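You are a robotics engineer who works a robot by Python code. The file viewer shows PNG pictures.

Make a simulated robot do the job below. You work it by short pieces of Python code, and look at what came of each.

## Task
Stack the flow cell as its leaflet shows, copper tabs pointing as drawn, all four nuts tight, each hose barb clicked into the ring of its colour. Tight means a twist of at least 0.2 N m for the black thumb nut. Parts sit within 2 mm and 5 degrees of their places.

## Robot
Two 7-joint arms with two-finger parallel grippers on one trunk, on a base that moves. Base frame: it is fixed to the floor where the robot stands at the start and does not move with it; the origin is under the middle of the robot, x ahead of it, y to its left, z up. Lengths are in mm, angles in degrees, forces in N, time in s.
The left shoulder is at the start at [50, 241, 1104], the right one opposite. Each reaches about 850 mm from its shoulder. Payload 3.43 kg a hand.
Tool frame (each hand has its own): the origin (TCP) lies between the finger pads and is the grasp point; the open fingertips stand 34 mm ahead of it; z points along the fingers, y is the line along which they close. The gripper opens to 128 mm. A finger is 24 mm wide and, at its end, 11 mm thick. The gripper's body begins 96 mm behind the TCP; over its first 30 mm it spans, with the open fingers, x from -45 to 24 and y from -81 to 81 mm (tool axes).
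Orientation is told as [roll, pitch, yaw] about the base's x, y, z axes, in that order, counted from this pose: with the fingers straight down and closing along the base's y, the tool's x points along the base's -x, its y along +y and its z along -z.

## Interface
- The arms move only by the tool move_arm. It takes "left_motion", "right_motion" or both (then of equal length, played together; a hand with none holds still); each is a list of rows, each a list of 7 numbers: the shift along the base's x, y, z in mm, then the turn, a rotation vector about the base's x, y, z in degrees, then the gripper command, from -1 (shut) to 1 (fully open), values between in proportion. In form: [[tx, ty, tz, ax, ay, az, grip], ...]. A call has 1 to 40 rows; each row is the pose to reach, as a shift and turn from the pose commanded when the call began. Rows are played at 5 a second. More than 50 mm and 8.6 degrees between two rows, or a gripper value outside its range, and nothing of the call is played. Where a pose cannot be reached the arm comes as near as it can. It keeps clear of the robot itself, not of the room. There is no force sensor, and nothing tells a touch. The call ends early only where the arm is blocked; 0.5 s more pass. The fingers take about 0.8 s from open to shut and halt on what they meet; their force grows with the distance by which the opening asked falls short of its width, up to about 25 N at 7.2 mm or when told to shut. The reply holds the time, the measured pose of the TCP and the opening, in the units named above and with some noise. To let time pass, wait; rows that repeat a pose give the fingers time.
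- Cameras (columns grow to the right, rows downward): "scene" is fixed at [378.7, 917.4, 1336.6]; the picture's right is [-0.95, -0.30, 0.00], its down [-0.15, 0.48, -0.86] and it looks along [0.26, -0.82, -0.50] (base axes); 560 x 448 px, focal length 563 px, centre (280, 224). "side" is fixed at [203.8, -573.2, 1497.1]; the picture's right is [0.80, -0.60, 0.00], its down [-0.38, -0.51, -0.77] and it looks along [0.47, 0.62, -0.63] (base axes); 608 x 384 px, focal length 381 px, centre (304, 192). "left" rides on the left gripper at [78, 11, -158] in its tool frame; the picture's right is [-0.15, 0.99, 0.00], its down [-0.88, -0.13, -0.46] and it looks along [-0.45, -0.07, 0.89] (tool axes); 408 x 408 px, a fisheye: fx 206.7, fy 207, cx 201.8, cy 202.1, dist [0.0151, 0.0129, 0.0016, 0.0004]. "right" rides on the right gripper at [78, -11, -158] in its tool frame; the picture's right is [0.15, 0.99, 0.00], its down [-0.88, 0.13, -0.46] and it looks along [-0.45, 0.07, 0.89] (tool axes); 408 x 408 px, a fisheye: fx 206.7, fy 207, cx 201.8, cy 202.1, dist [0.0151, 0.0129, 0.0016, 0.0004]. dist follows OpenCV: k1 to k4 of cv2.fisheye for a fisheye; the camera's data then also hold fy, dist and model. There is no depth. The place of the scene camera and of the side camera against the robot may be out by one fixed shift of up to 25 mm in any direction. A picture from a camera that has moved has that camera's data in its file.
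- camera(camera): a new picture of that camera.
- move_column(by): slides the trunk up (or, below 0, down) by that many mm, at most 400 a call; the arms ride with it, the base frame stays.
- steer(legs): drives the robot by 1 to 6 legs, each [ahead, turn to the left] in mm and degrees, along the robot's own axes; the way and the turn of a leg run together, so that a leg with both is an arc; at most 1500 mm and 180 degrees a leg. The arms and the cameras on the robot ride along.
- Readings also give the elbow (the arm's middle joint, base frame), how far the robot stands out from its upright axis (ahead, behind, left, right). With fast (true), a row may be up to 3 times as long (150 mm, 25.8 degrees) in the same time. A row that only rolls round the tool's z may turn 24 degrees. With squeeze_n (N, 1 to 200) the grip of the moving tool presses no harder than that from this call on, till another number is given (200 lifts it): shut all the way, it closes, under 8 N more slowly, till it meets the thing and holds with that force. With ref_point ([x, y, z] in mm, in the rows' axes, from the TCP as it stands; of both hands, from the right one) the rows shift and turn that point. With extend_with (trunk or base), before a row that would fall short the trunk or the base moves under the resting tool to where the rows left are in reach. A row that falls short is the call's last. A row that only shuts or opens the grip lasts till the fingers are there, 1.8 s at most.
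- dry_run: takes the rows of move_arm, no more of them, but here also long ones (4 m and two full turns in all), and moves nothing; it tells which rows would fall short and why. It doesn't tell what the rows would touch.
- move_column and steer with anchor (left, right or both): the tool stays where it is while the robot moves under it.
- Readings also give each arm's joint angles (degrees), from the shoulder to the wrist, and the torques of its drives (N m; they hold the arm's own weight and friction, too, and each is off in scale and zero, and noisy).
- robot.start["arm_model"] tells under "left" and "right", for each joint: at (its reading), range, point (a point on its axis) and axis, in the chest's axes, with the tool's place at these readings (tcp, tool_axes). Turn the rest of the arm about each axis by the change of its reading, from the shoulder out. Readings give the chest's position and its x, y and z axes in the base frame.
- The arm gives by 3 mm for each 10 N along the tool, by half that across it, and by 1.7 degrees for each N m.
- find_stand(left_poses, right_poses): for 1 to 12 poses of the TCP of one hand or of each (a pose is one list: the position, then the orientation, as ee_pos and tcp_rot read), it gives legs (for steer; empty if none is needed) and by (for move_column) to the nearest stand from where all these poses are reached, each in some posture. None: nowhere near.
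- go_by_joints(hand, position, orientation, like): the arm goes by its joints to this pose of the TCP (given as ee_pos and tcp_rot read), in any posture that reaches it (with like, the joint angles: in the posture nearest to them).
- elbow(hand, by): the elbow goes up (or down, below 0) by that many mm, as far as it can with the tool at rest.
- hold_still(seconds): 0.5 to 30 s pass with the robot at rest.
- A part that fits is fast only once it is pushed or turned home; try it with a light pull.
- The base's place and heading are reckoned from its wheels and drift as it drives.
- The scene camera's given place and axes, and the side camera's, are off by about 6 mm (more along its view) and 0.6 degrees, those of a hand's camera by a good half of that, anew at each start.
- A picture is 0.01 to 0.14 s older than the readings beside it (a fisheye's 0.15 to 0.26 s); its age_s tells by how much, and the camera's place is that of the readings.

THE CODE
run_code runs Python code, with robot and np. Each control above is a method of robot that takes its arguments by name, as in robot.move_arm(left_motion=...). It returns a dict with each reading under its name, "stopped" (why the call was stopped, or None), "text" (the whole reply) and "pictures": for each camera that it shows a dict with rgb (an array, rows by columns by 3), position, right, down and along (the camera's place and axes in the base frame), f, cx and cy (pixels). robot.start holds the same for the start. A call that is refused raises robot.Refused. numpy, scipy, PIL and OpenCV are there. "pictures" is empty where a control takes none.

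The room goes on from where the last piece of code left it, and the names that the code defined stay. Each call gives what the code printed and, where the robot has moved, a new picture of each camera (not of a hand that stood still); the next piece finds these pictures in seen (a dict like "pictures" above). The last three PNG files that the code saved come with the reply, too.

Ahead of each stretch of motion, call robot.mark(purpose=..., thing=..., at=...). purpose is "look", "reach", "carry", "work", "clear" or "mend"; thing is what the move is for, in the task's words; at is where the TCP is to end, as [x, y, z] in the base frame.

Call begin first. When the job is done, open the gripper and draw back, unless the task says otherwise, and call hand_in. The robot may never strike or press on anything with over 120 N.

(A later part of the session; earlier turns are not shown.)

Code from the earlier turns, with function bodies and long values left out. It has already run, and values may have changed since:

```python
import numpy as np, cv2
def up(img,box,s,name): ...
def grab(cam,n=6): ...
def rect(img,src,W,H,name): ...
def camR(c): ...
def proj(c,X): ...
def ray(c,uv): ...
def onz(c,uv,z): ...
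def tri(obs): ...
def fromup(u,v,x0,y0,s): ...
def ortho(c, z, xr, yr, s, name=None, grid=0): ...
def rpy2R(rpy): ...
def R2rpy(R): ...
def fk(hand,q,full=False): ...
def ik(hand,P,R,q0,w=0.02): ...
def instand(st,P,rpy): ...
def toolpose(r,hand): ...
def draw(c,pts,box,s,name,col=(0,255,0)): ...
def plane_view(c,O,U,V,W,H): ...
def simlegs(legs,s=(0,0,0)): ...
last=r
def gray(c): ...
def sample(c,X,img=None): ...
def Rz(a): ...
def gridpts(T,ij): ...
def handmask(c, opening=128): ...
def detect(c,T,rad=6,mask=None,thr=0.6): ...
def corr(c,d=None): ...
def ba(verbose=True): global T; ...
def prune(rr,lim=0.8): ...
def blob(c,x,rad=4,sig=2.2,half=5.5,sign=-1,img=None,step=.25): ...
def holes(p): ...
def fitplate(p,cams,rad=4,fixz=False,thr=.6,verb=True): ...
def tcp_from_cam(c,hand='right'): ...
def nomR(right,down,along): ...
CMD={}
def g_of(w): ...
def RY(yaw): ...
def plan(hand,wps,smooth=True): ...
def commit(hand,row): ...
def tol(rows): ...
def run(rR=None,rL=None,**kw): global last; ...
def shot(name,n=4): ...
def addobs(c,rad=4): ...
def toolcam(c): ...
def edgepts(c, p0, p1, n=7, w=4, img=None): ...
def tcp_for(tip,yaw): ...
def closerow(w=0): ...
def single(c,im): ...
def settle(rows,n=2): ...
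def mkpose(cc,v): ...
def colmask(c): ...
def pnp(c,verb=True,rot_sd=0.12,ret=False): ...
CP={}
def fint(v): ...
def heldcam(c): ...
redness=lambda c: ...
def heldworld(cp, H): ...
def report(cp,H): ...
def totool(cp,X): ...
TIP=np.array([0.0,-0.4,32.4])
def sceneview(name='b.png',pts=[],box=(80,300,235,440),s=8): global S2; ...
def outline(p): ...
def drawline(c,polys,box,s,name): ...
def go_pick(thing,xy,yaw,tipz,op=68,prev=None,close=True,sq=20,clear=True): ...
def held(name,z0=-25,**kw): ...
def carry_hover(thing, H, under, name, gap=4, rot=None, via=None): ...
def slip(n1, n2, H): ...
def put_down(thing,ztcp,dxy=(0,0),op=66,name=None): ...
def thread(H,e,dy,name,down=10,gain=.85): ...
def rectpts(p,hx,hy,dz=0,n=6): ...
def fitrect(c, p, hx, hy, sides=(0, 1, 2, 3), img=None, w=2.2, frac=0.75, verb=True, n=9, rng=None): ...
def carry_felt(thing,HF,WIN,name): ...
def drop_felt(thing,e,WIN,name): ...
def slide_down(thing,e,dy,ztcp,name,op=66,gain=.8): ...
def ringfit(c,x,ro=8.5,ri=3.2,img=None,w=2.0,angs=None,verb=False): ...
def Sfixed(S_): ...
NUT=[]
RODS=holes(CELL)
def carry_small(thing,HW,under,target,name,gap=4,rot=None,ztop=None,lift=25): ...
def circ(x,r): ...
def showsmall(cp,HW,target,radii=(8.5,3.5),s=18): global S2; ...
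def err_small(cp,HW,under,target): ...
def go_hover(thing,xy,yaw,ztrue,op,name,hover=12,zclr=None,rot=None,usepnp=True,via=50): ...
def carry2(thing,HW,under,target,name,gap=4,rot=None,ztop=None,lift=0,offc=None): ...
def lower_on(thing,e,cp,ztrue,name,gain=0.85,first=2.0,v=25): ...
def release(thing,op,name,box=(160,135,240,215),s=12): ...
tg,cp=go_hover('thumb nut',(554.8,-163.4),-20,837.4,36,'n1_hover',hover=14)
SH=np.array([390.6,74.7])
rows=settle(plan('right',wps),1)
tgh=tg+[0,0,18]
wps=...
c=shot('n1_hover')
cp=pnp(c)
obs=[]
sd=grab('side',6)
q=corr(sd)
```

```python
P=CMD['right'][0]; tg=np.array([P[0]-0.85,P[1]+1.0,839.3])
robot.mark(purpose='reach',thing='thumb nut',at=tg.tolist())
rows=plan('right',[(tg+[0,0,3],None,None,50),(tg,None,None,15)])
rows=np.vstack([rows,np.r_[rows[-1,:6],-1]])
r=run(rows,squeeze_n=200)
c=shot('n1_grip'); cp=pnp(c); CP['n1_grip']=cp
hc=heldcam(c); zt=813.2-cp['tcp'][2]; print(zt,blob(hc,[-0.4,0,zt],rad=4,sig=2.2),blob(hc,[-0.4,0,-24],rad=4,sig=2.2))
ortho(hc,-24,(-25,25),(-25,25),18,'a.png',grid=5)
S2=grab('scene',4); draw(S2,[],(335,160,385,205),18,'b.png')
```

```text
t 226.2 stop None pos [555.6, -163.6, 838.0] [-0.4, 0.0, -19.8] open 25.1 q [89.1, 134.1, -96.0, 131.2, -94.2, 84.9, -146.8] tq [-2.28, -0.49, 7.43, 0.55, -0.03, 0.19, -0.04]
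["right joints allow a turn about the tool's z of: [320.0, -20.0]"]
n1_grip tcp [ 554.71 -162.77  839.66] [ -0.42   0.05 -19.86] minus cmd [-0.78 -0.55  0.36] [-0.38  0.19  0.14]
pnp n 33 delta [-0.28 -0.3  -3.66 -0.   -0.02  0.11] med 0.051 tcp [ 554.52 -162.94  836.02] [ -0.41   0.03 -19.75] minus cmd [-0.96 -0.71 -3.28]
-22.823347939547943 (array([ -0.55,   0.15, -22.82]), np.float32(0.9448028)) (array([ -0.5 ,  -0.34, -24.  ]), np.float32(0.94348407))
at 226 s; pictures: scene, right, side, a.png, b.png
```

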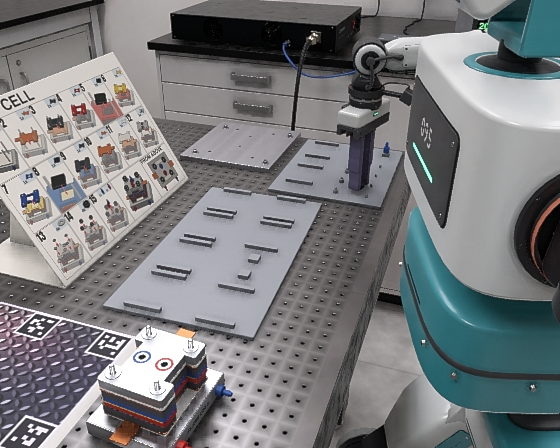

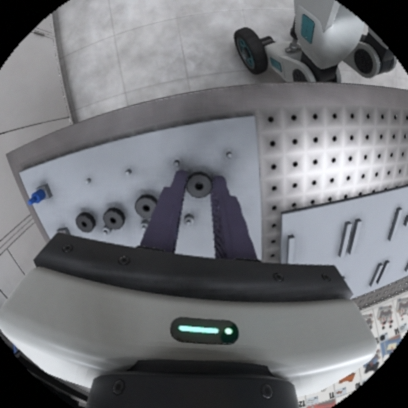

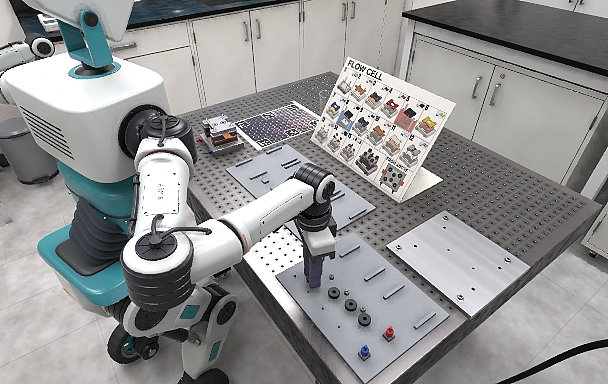

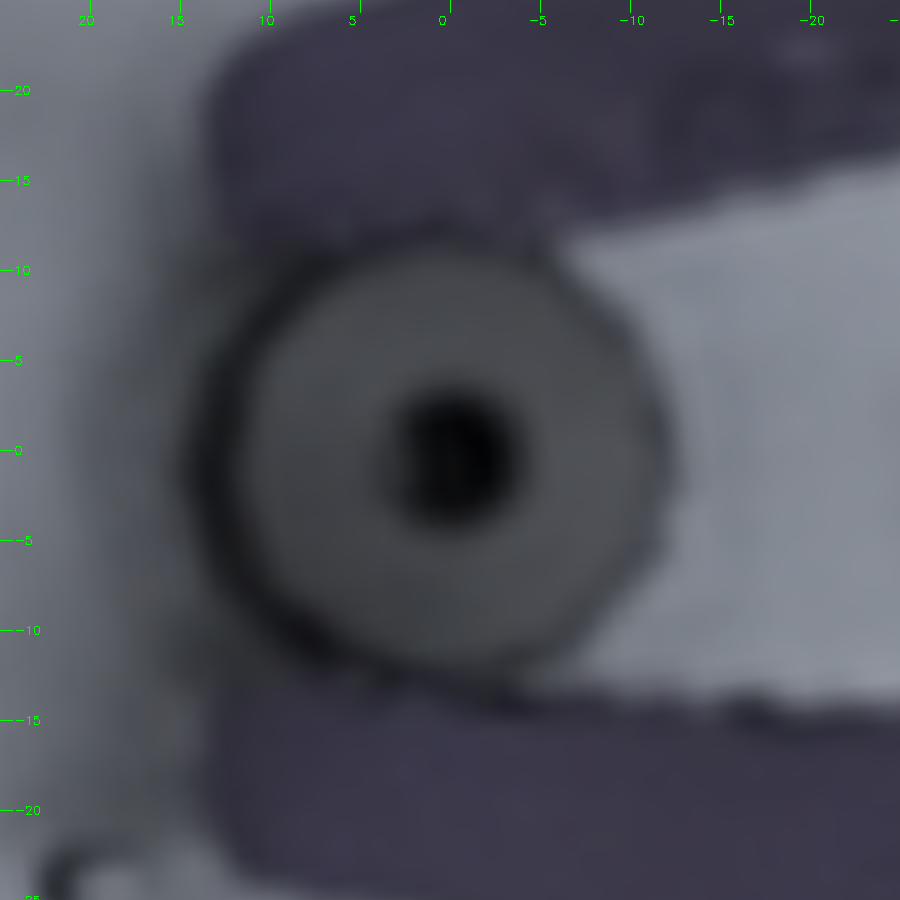

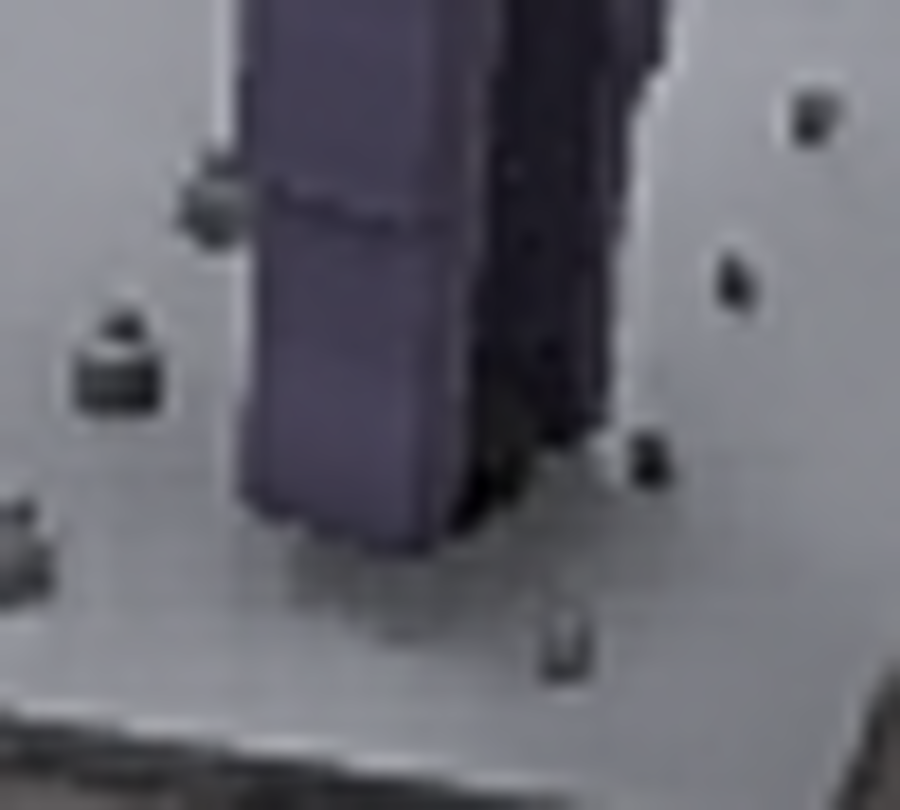

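```python
def bow(a,b,rmin=250):
    a=np.asarray(a[:2],float); b=np.asarray(b[:2],float); d=(b-a)/np.linalg.norm(b-a); n=np.array([d[1],-d[0]]); n*=np.sign(n[0])
    t=np.linspace(0,1,200)[:,None]
    for k in np.arange(0,250,4):
        pts=a+(b-a)*t+4*t*(1-t)*k*n
        if np.linalg.norm(pts-SH,axis=1).min()>=rmin: break
    return lambda s:a+(b-a)*s+4*s*(1-s)*k*n
def travel(a,b,yaw0,yaw1,op0=None,op1=None,v=230,zf=None,rmin=250):
    """waypoints from a to b (3D) on a bowed path; yaw given as turn from the commanded pose"""
    f=bow(a,b,rmin); L=np.sum(np.linalg.norm(np.diff([f(s) for s in np.linspace(0,1,50)],axis=0),axis=1))
    n=int(np.ceil(max(L/(v*.2),abs(yaw1-yaw0)/8.0)))+1; w=[]
    prof=np.r_[.45,np.ones(n-2),.45]; ss=np.cumsum(prof)/prof.sum()
    for s in ss:
        z=a[2]+(b[2]-a[2])*(s if zf is None else zf(s))
        w.append((np.r_[f(s),z],[0,0,yaw0+(yaw1-yaw0)*s],None if op1 is None else op0+(op1-op0)*s,1e4))
    return w
def curyaw(): return R2rpy(CMD['right'][1])[2]
def safe_run(rows,**kw):
    t=robot.dry_run(right_motion=tol(rows))['text']
    if 'every row is in reach' not in t: raise RuntimeError(t)
    r=run(rows,**kw)
    if 'out of reach' in r['text'] or r['stopped']: raise RuntimeError('short: '+r['text'])
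    return r
def carry3(thing,HW,under,target,name,yaw,gap=3.5,lift=20,offc=(-0.5,0.9,-0.6),zc=None):
    P=CMD['right'][0]; dy=(yaw-curyaw()); Rw=RY(yaw)@RY(-90).T
    tg=np.r_[target[:2],target[2]+gap+under]-Rw@np.r_[HW[:2],0]-np.asarray(offc)
    robot.mark(purpose='carry',thing=thing,at=tg.tolist())
    zc=zc or tg[2]+14
    a=P+[0,0,lift+18]
    wps=[(P+[0,0,lift],None,None,70),(a,None,None,120)]+travel(a,np.r_[tg[:2],zc],0,dy,zf=lambda s:np.sin(min(s/.7,1)*np.pi/2))+[(tg+[0,0,4],None,None,55),(tg,None,None,20)]
    r=safe_run(settle(plan('right',wps),2))
    c=shot(name); cp=pnp(c); CP[name]=cp
    return err_small(cp,HW,under,target),cp
HN=np.array([-0.5,-0.1,-23.5]); UN=37.4
e,cp=carry3('thumb nut',HN,UN,RODS[0],'n1_over',72,gap=4)
print([blob(cp,[x,y,869.8],rad=3,sig=2.6,half=5.5) for x,y in [(659.9,491.9),(689.8,489.1)]])
showsmall(cp,HN,RODS[0],radii=(12.5,3.5))
```

```text
t 231.5 stop None pos [650.5, 526.4, 924.5] [-0.5, -0.2, 72.0] open 25.1 q [93.6, -10.5, -84.0, 68.6, -89.1, 96.3, -156.6] tq [11.32, 0.87, 8.32, 0.4, -0.03, 0.19, -0.02]
["right joints allow a turn about the tool's z of: [330.0, -10.0]"]
n1_over tcp [649.35 528.46 924.15] [-0.45 -0.25 71.99] minus cmd [ 0.08  1.2  -1.35] [ 0.1  -0.51 -0.01]
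pnp n 85 delta [-1.19 -3.02 -0.71  0.06 -0.05  0.11] med 0.115 tcp [648.15 525.64 923.54] [-0.48 -0.32 72.1 ] minus cmd [-1.12 -1.61 -1.96]
underside minus target [-0.26 -2.41  2.64]
[(array([659.9 , 492.27, 869.8 ]), np.float32(0.9550311)), (array([690.25, 489.56, 869.8 ]), np.float32(0.96562934))]
at 232 s; pictures: scene, right, side, a.png, b.png
```

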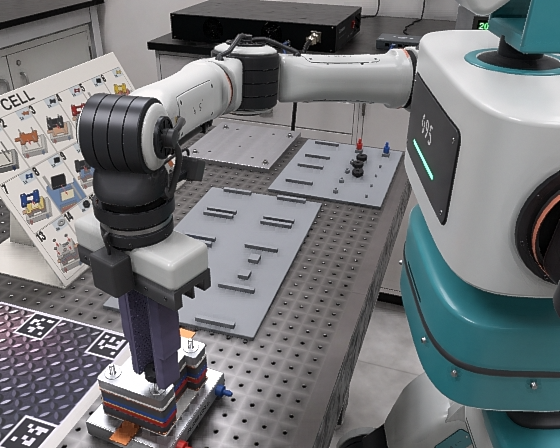

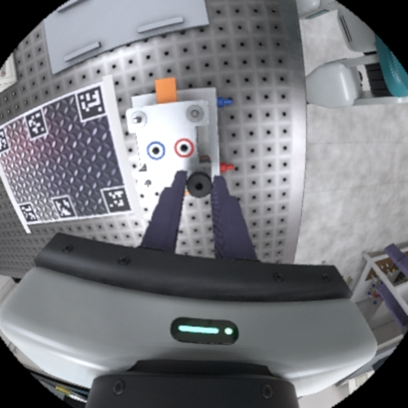

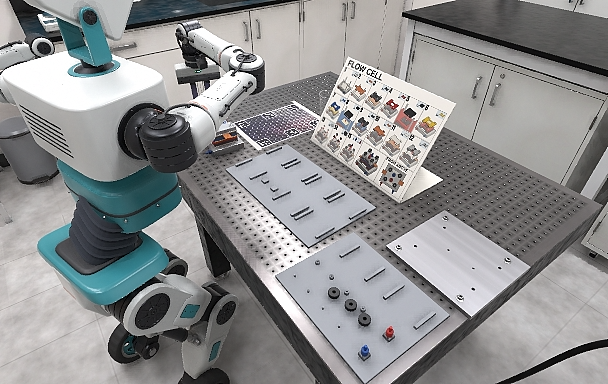

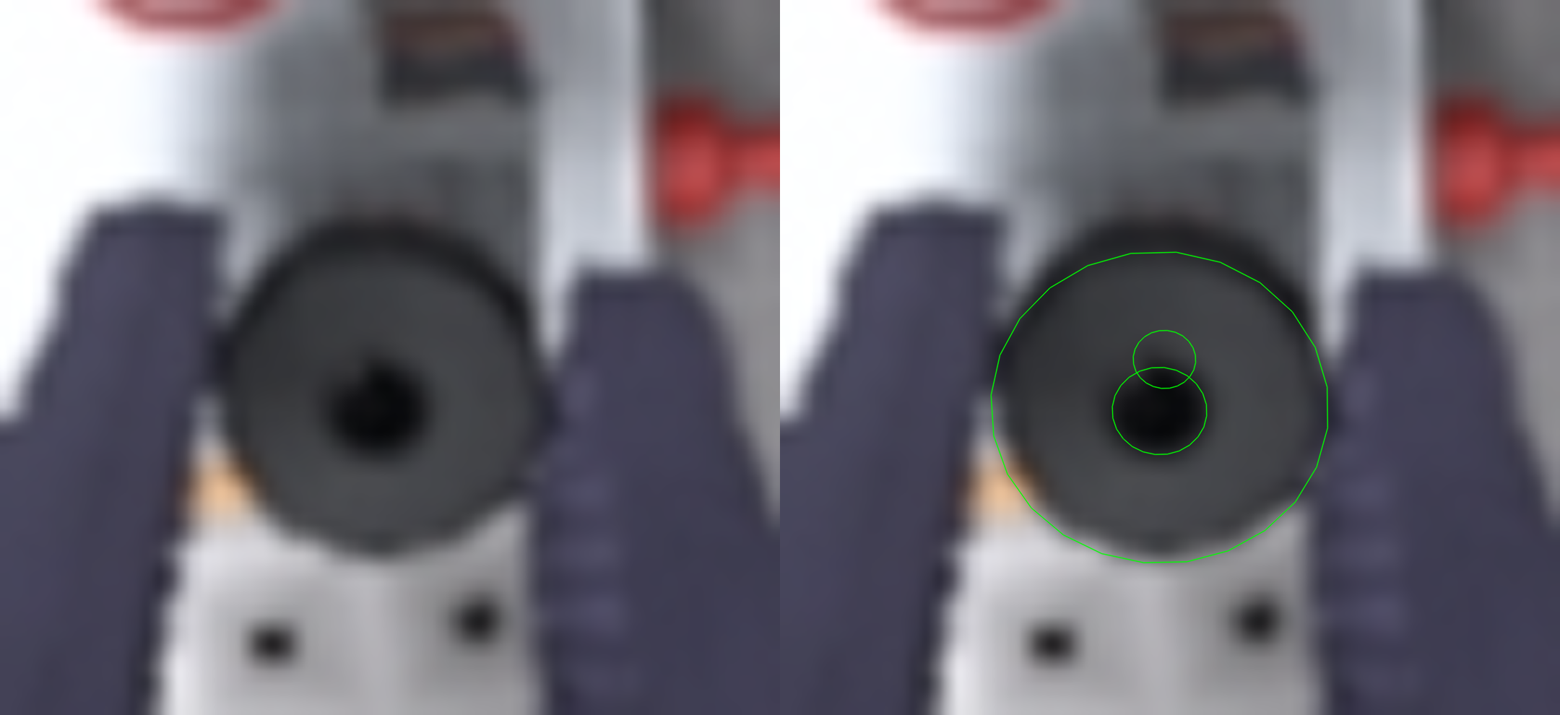

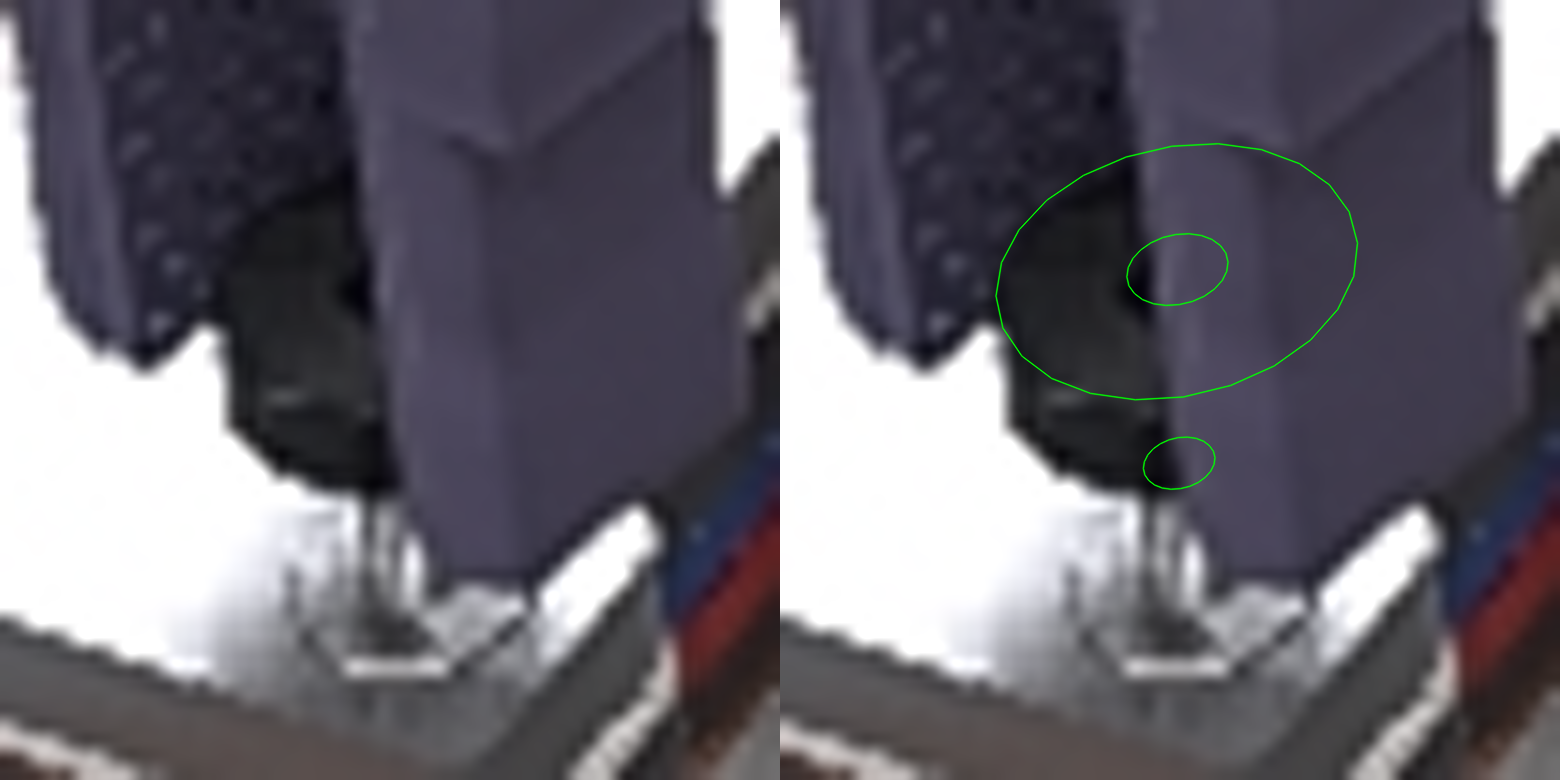

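```python
HN=np.array([-0.5,-0.4,-24.2]); UN=38.2
P=CMD['right'][0]; tg=P+[0.5,2.05,-0.5]
robot.mark(purpose='carry',thing='thumb nut',at=(tg-[0,0,6]).tolist())
r=run(settle(plan('right',[(tg,[-0.12,0.47,0],None,12)]),1))
CMD['right'][1]=RY(72.1)
c=shot('n1_over2'); cp=pnp(c); CP['n1_over2']=cp
e=err_small(cp,HN,UN,RODS[0]); showsmall(cp,HN,RODS[0],radii=(12.5,3.5))
print([blob(cp,[x,y,869.8],rad=3,sig=2.6,half=5.5)[0] for x,y in [(659.9,491.9),(689.8,489.1)]])
```

```text
t 232.0 stop None pos [651.0, 529.6, 923.1] [0.0, 0.2, 72.0] open 25.1 q [93.5, -11.0, -84.0, 67.3, -88.8, 96.4, -157.3] tq [11.09, 0.79, 7.84, 0.55, -0.08, 0.09, 0.01]
["right joints allow a turn about the tool's z of: [330.0, -10.0]"]
n1_over2 tcp [651.44 529.05 923.04] [-0.08  0.18 72.03] minus cmd [ 1.67 -0.25 -1.96] [-0.2  -0.02 -0.07]
pnp n 87 delta [-4.13 -3.82  0.27  0.3  -0.35  0.08] med 0.111 tcp [648.17 526.09 923.79] [-0.32 -0.21 72.11] minus cmd [-1.6  -3.22 -1.21]
underside minus target [-0.26 -1.71  2.1 ]
[array([660.02, 492.3 , 869.8 ]), array([690.26, 489.58, 869.8 ])]
at 232 s; pictures: scene, side, a.png, b.png
```

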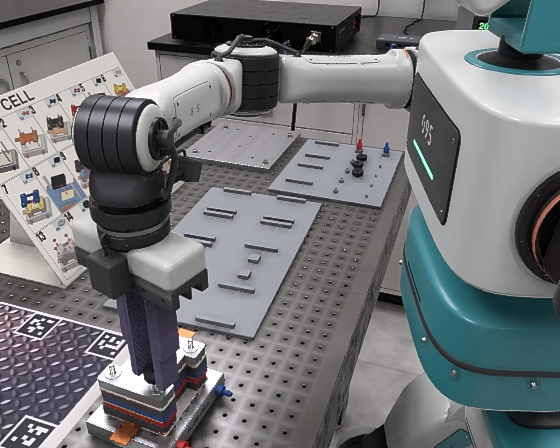

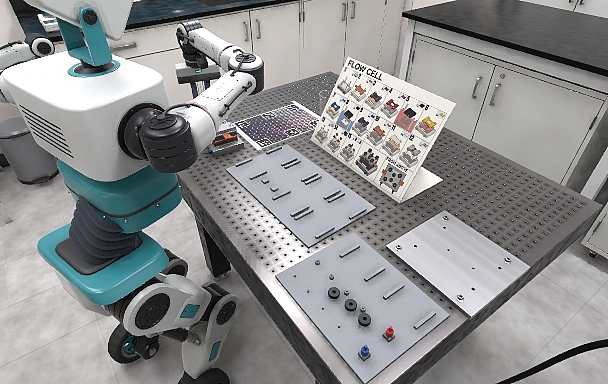

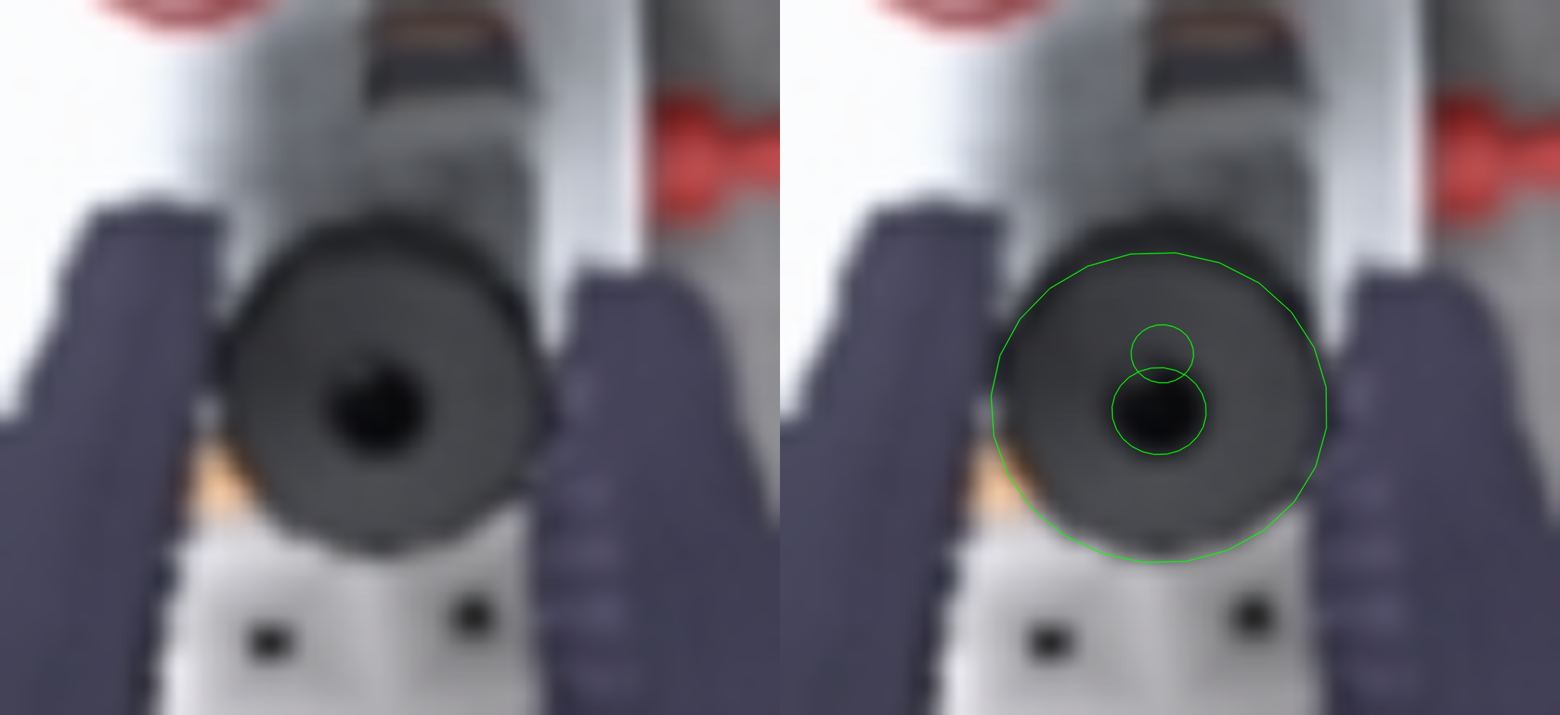

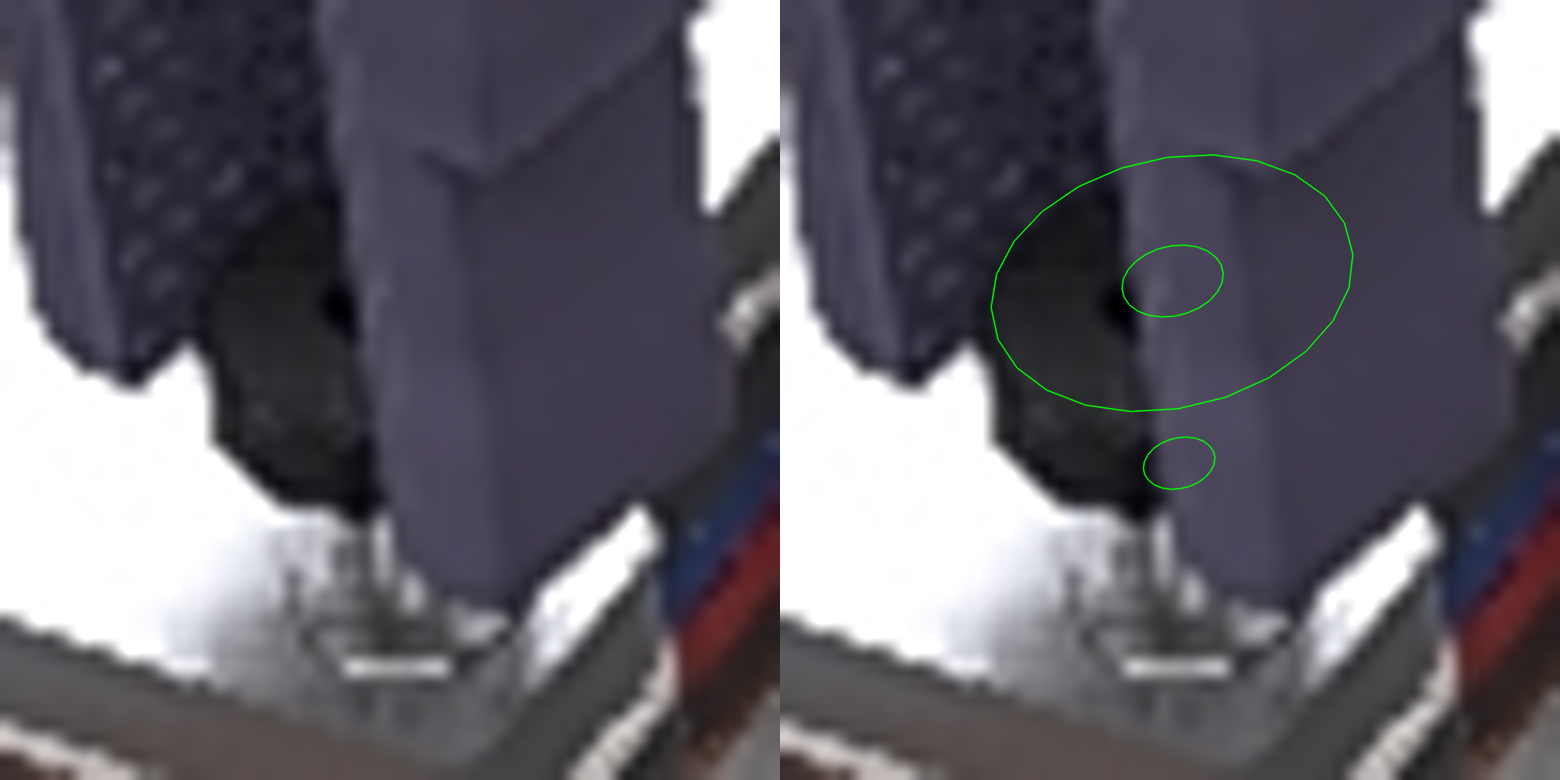

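```python
def rest(t=0.5):
    global last
    r=robot.hold_still(seconds=t); last=r
    print('t',r['time'],'pos',r['right_ee_pos'],r['right_tcp_rot'],'open',r['right_opening'],'tq',r['right_joint torques']); return r
rest()
c=shot('n1_over3'); cp=pnp(c); CP['n1_over3']=cp
e=err_small(cp,HN,UN,RODS[0]); showsmall(cp,HN,RODS[0],radii=(12.5,3.5))
print([blob(cp,[x,y,869.8],rad=3,sig=2.6,half=5.5)[0] for x,y in [(659.9,491.9),(689.8,489.1)]])
```

```text
t 232.5 pos [650.8, 529.5, 923.1] [0.0, 0.2, 72.0] open 25.1 tq [11.49, 1.52, 8.27, 0.23, 0.0, 0.19, -0.04]
n1_over3 tcp [651.28 528.94 922.99] [-0.11  0.14 72.03] minus cmd [ 1.51 -0.36 -2.01] [-0.17 -0.07 -0.07]
pnp n 88 delta [-2.46 -2.33 -0.65  0.17 -0.02  0.11] med 0.105 tcp [648.73 527.13 922.57] [-0.08 -0.03 72.14] minus cmd [-1.04 -2.17 -2.43]
underside minus target [ 0.1  -0.73  0.87]
[array([659.92, 492.29, 869.8 ]), array([690.02, 489.55, 869.8 ])]
at 233 s; pictures: scene, side, a.png, b.png
```

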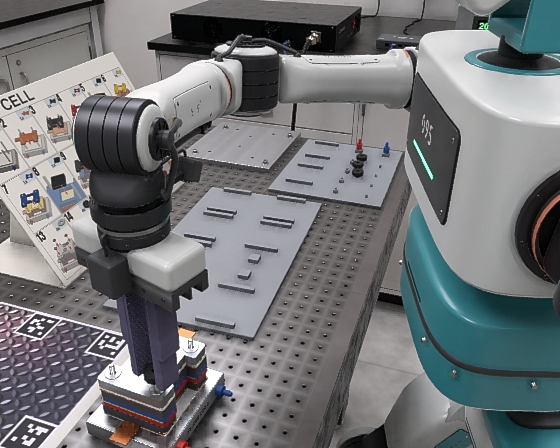

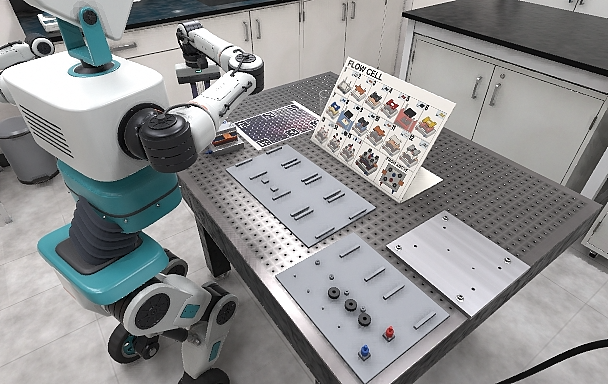

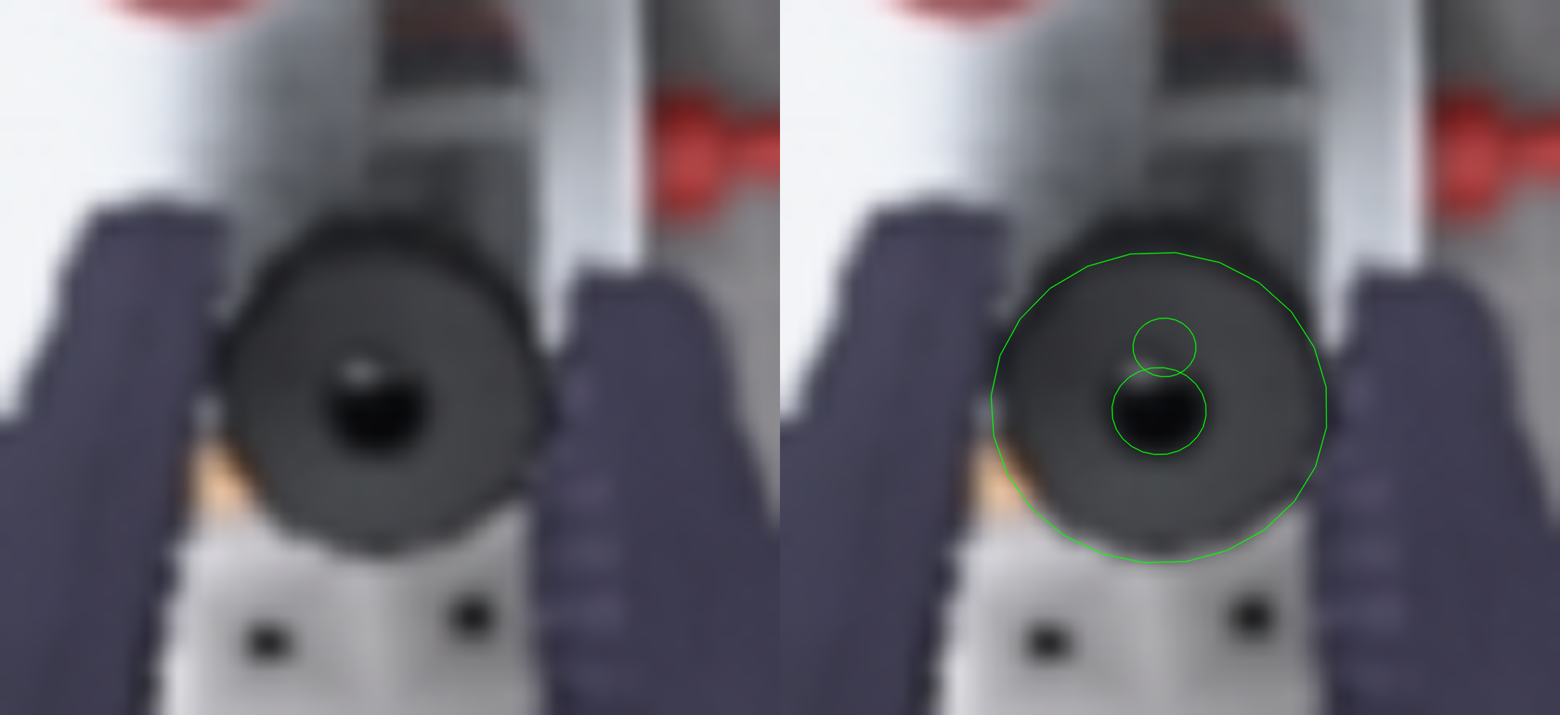

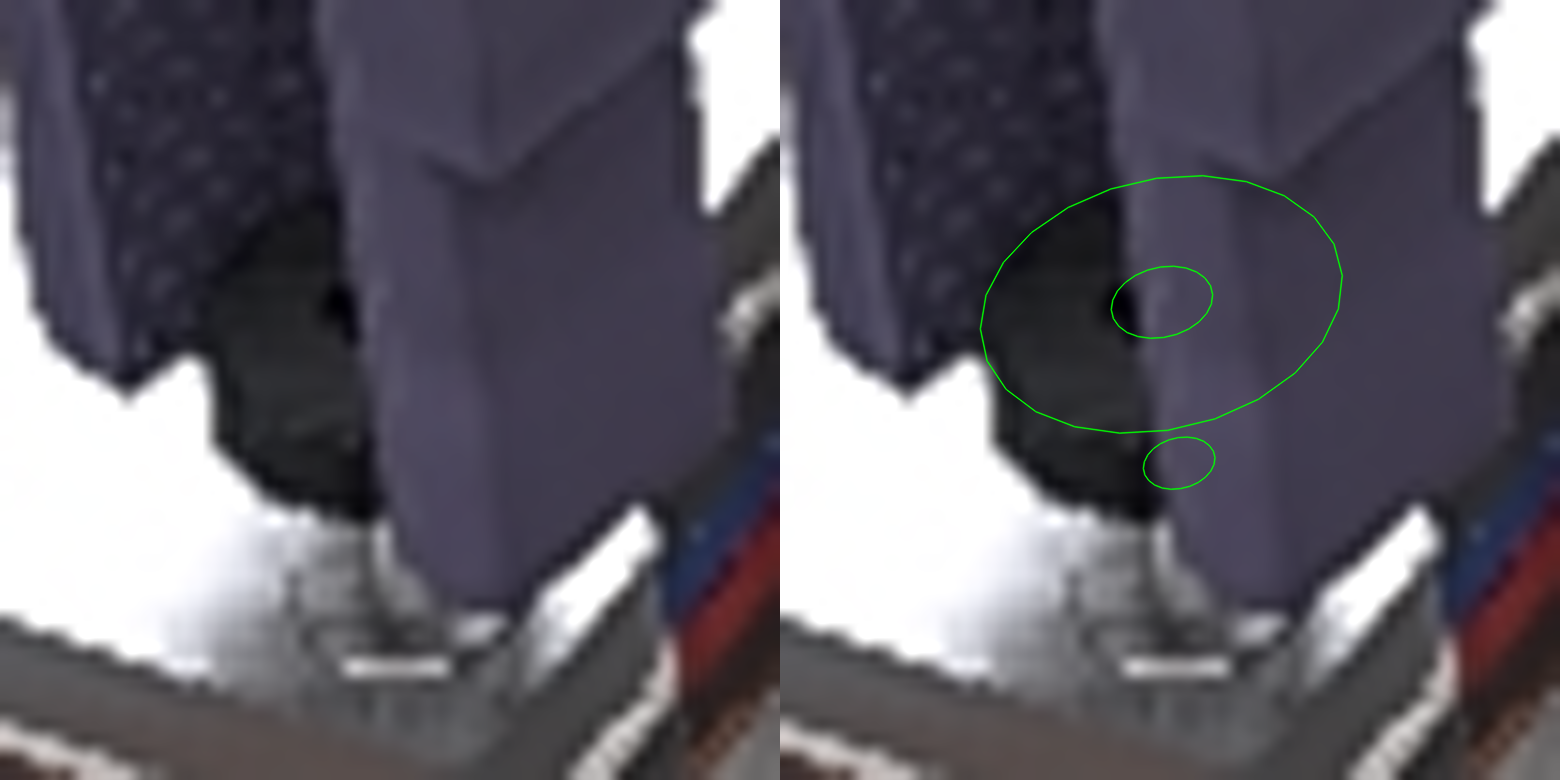

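```python
def look(name,HW,under,target,radii=(12.5,3.5),show=True):
    c=shot(name); cp=pnp(c); CP[name]=cp
    e=err_small(cp,HW,under,target)
    if show: showsmall(cp,HW,target,radii=radii)
    print('held',blob(heldcam(c),HW,rad=3,sig=2.2)[0])
    return e,cp
P=CMD['right'][0]; q=P+[-0.05,0.7,0]
robot.mark(purpose='carry',thing='thumb nut',at=(q-[0,0,5]).tolist())
r=run(settle(plan('right',[(q,None,None,12),(q-[0,0,5],None,None,8)]),1)); rest()
e,cp=look('n1_on',HN,UN,RODS[0])
```

```text
t 234.2 stop None pos [649.3, 529.0, 918.7] [0.0, 0.2, 72.0] open 25.1 q [93.0, -11.1, -84.4, 67.5, -89.1, 95.9, -157.2] tq [11.37, 1.19, 8.2, 0.45, 0.0, 0.19, -0.06]
["right joints allow a turn about the tool's z of: [330.0, -10.0]"]
t 234.7 pos [649.4, 529.0, 918.8] [0.0, 0.2, 72.0] open 25.1 tq [11.44, 0.77, 8.16, 0.26, -0.02, 0.21, -0.05]
n1_on tcp [649.5  529.85 918.38] [-0.01  0.09 71.98] minus cmd [-0.22 -0.15 -1.62] [-0.09  0.02 -0.12]
pnp n 85 delta [-1.32 -2.24 -0.61  0.1  -0.07  0.14] med 0.099 tcp [648.21 527.92 917.92] [-0.05 -0.03 72.12] minus cmd [-1.51 -2.08 -2.08]
underside minus target [-0.43  0.06 -3.78]
held [ -0.82  -0.38 -24.2 ]
at 235 s; pictures: scene, right, side, a.png, b.png
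```

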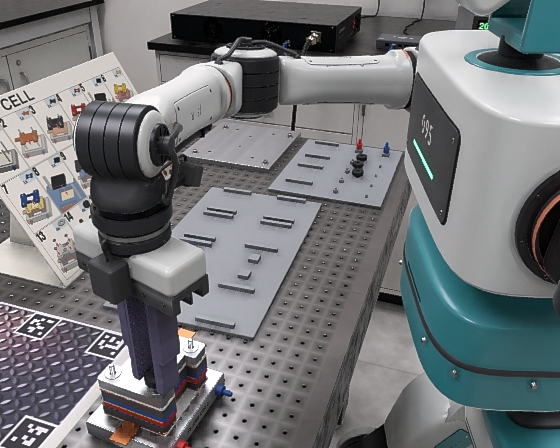

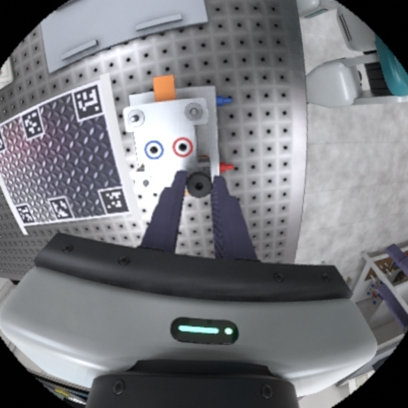

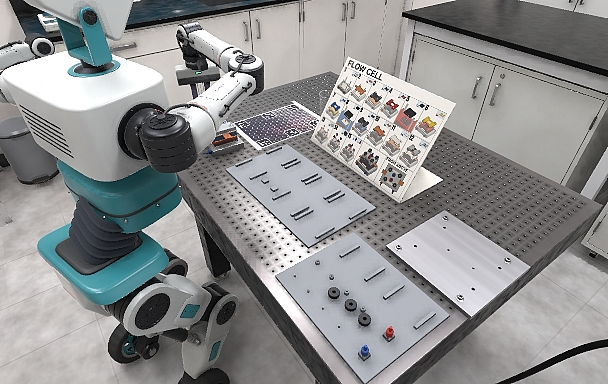

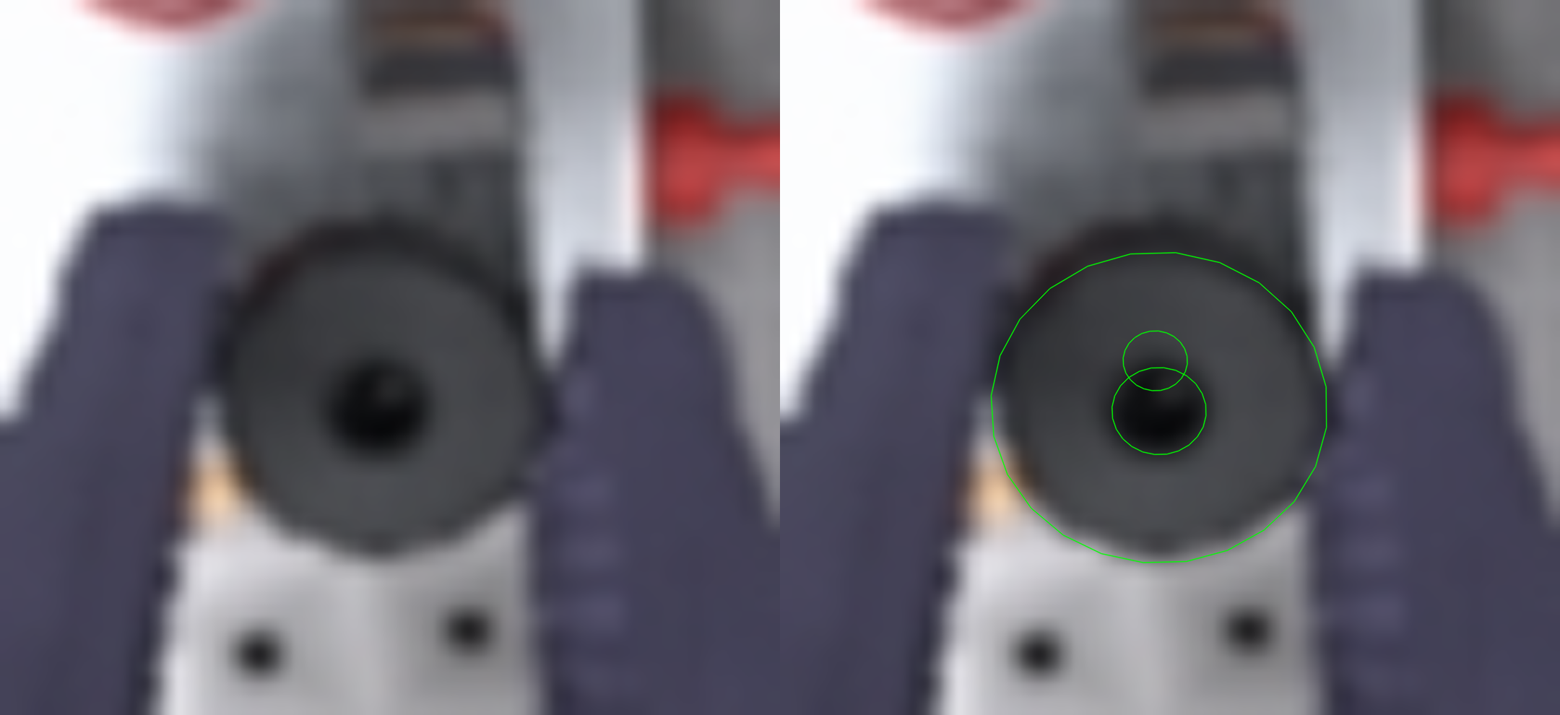

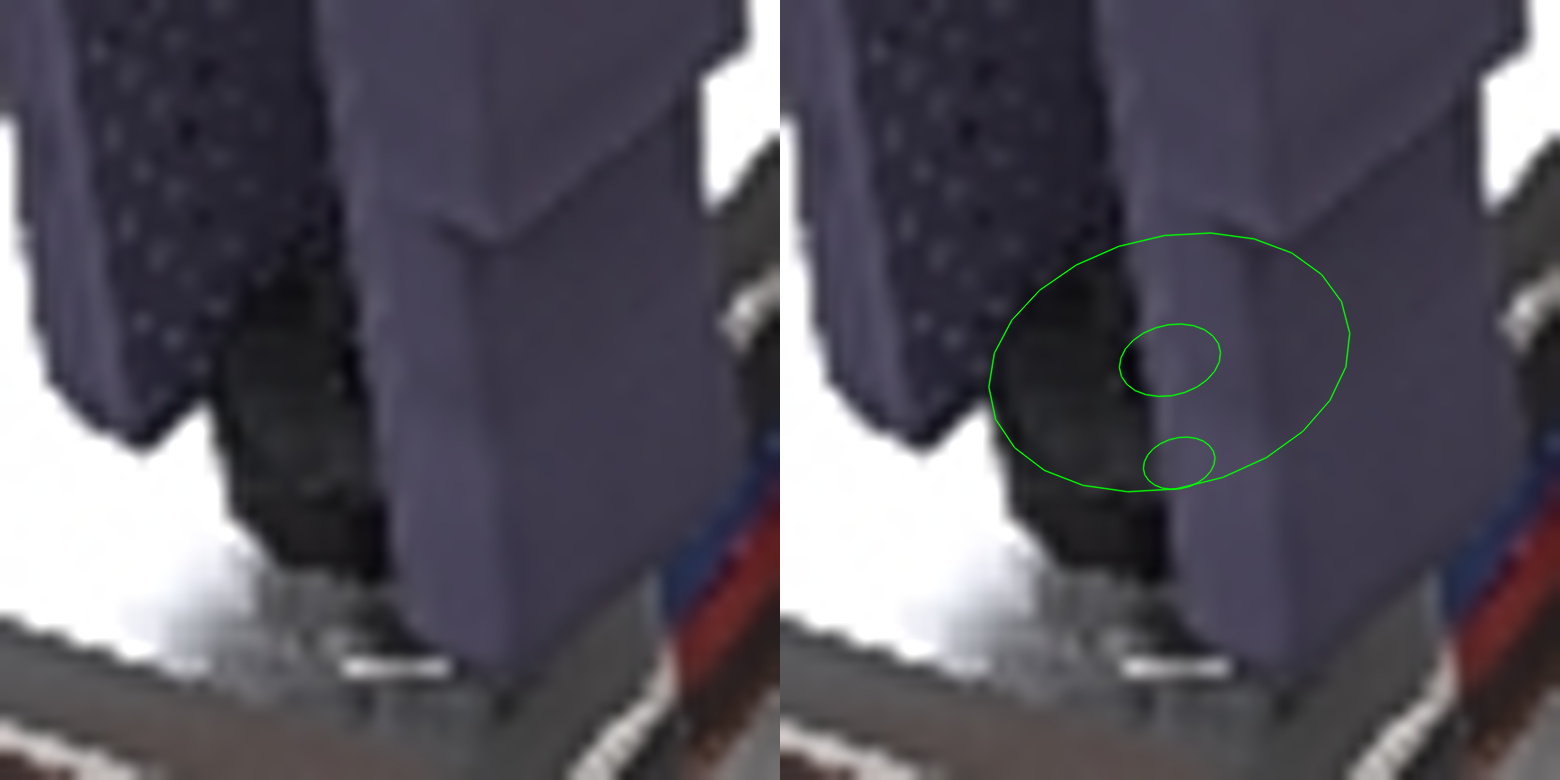

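```python
P=CMD['right'][0]; q=P+[0.2,0,-4]
robot.mark(purpose='carry',thing='thumb nut',at=q.tolist())
r=run(plan('right',[(q,None,None,8)])); rest()
e,cp=look('n1_on2',HN,UN,RODS[0])
```

```text
t 236.0 stop None pos [650.2, 528.5, 914.2] [-0.1, 0.1, 72.0] open 25.1 q [92.7, -11.0, -84.7, 67.6, -89.5, 95.5, -157.1] tq [11.85, 1.0, 8.21, 0.67, 0.06, 0.14, 0.02]
["right joints allow a turn about the tool's z of: [330.0, -10.0]"]
t 236.5 pos [650.2, 528.5, 914.2] [-0.1, 0.1, 72.0] open 25.1 tq [11.54, 0.69, 8.64, 0.53, 0.08, 0.28, -0.03]
n1_on2 tcp [650.15 529.5  913.89] [-0.15  0.06 71.95] minus cmd [ 0.23 -0.5  -2.11] [-0.1  -0.13 -0.15]
pnp n 81 delta [-1.4  -1.81 -0.38  0.14 -0.02  0.14] med 0.112 tcp [648.63 528.12 913.7 ] [-0.13 -0.08 72.09] minus cmd [-1.29 -1.89 -2.3 ]
underside minus target [ 0.05  0.28 -8.  ]
held [  1.79  -2.89 -24.2 ]
at 237 s; pictures: scene, right, side, a.png, b.png
```

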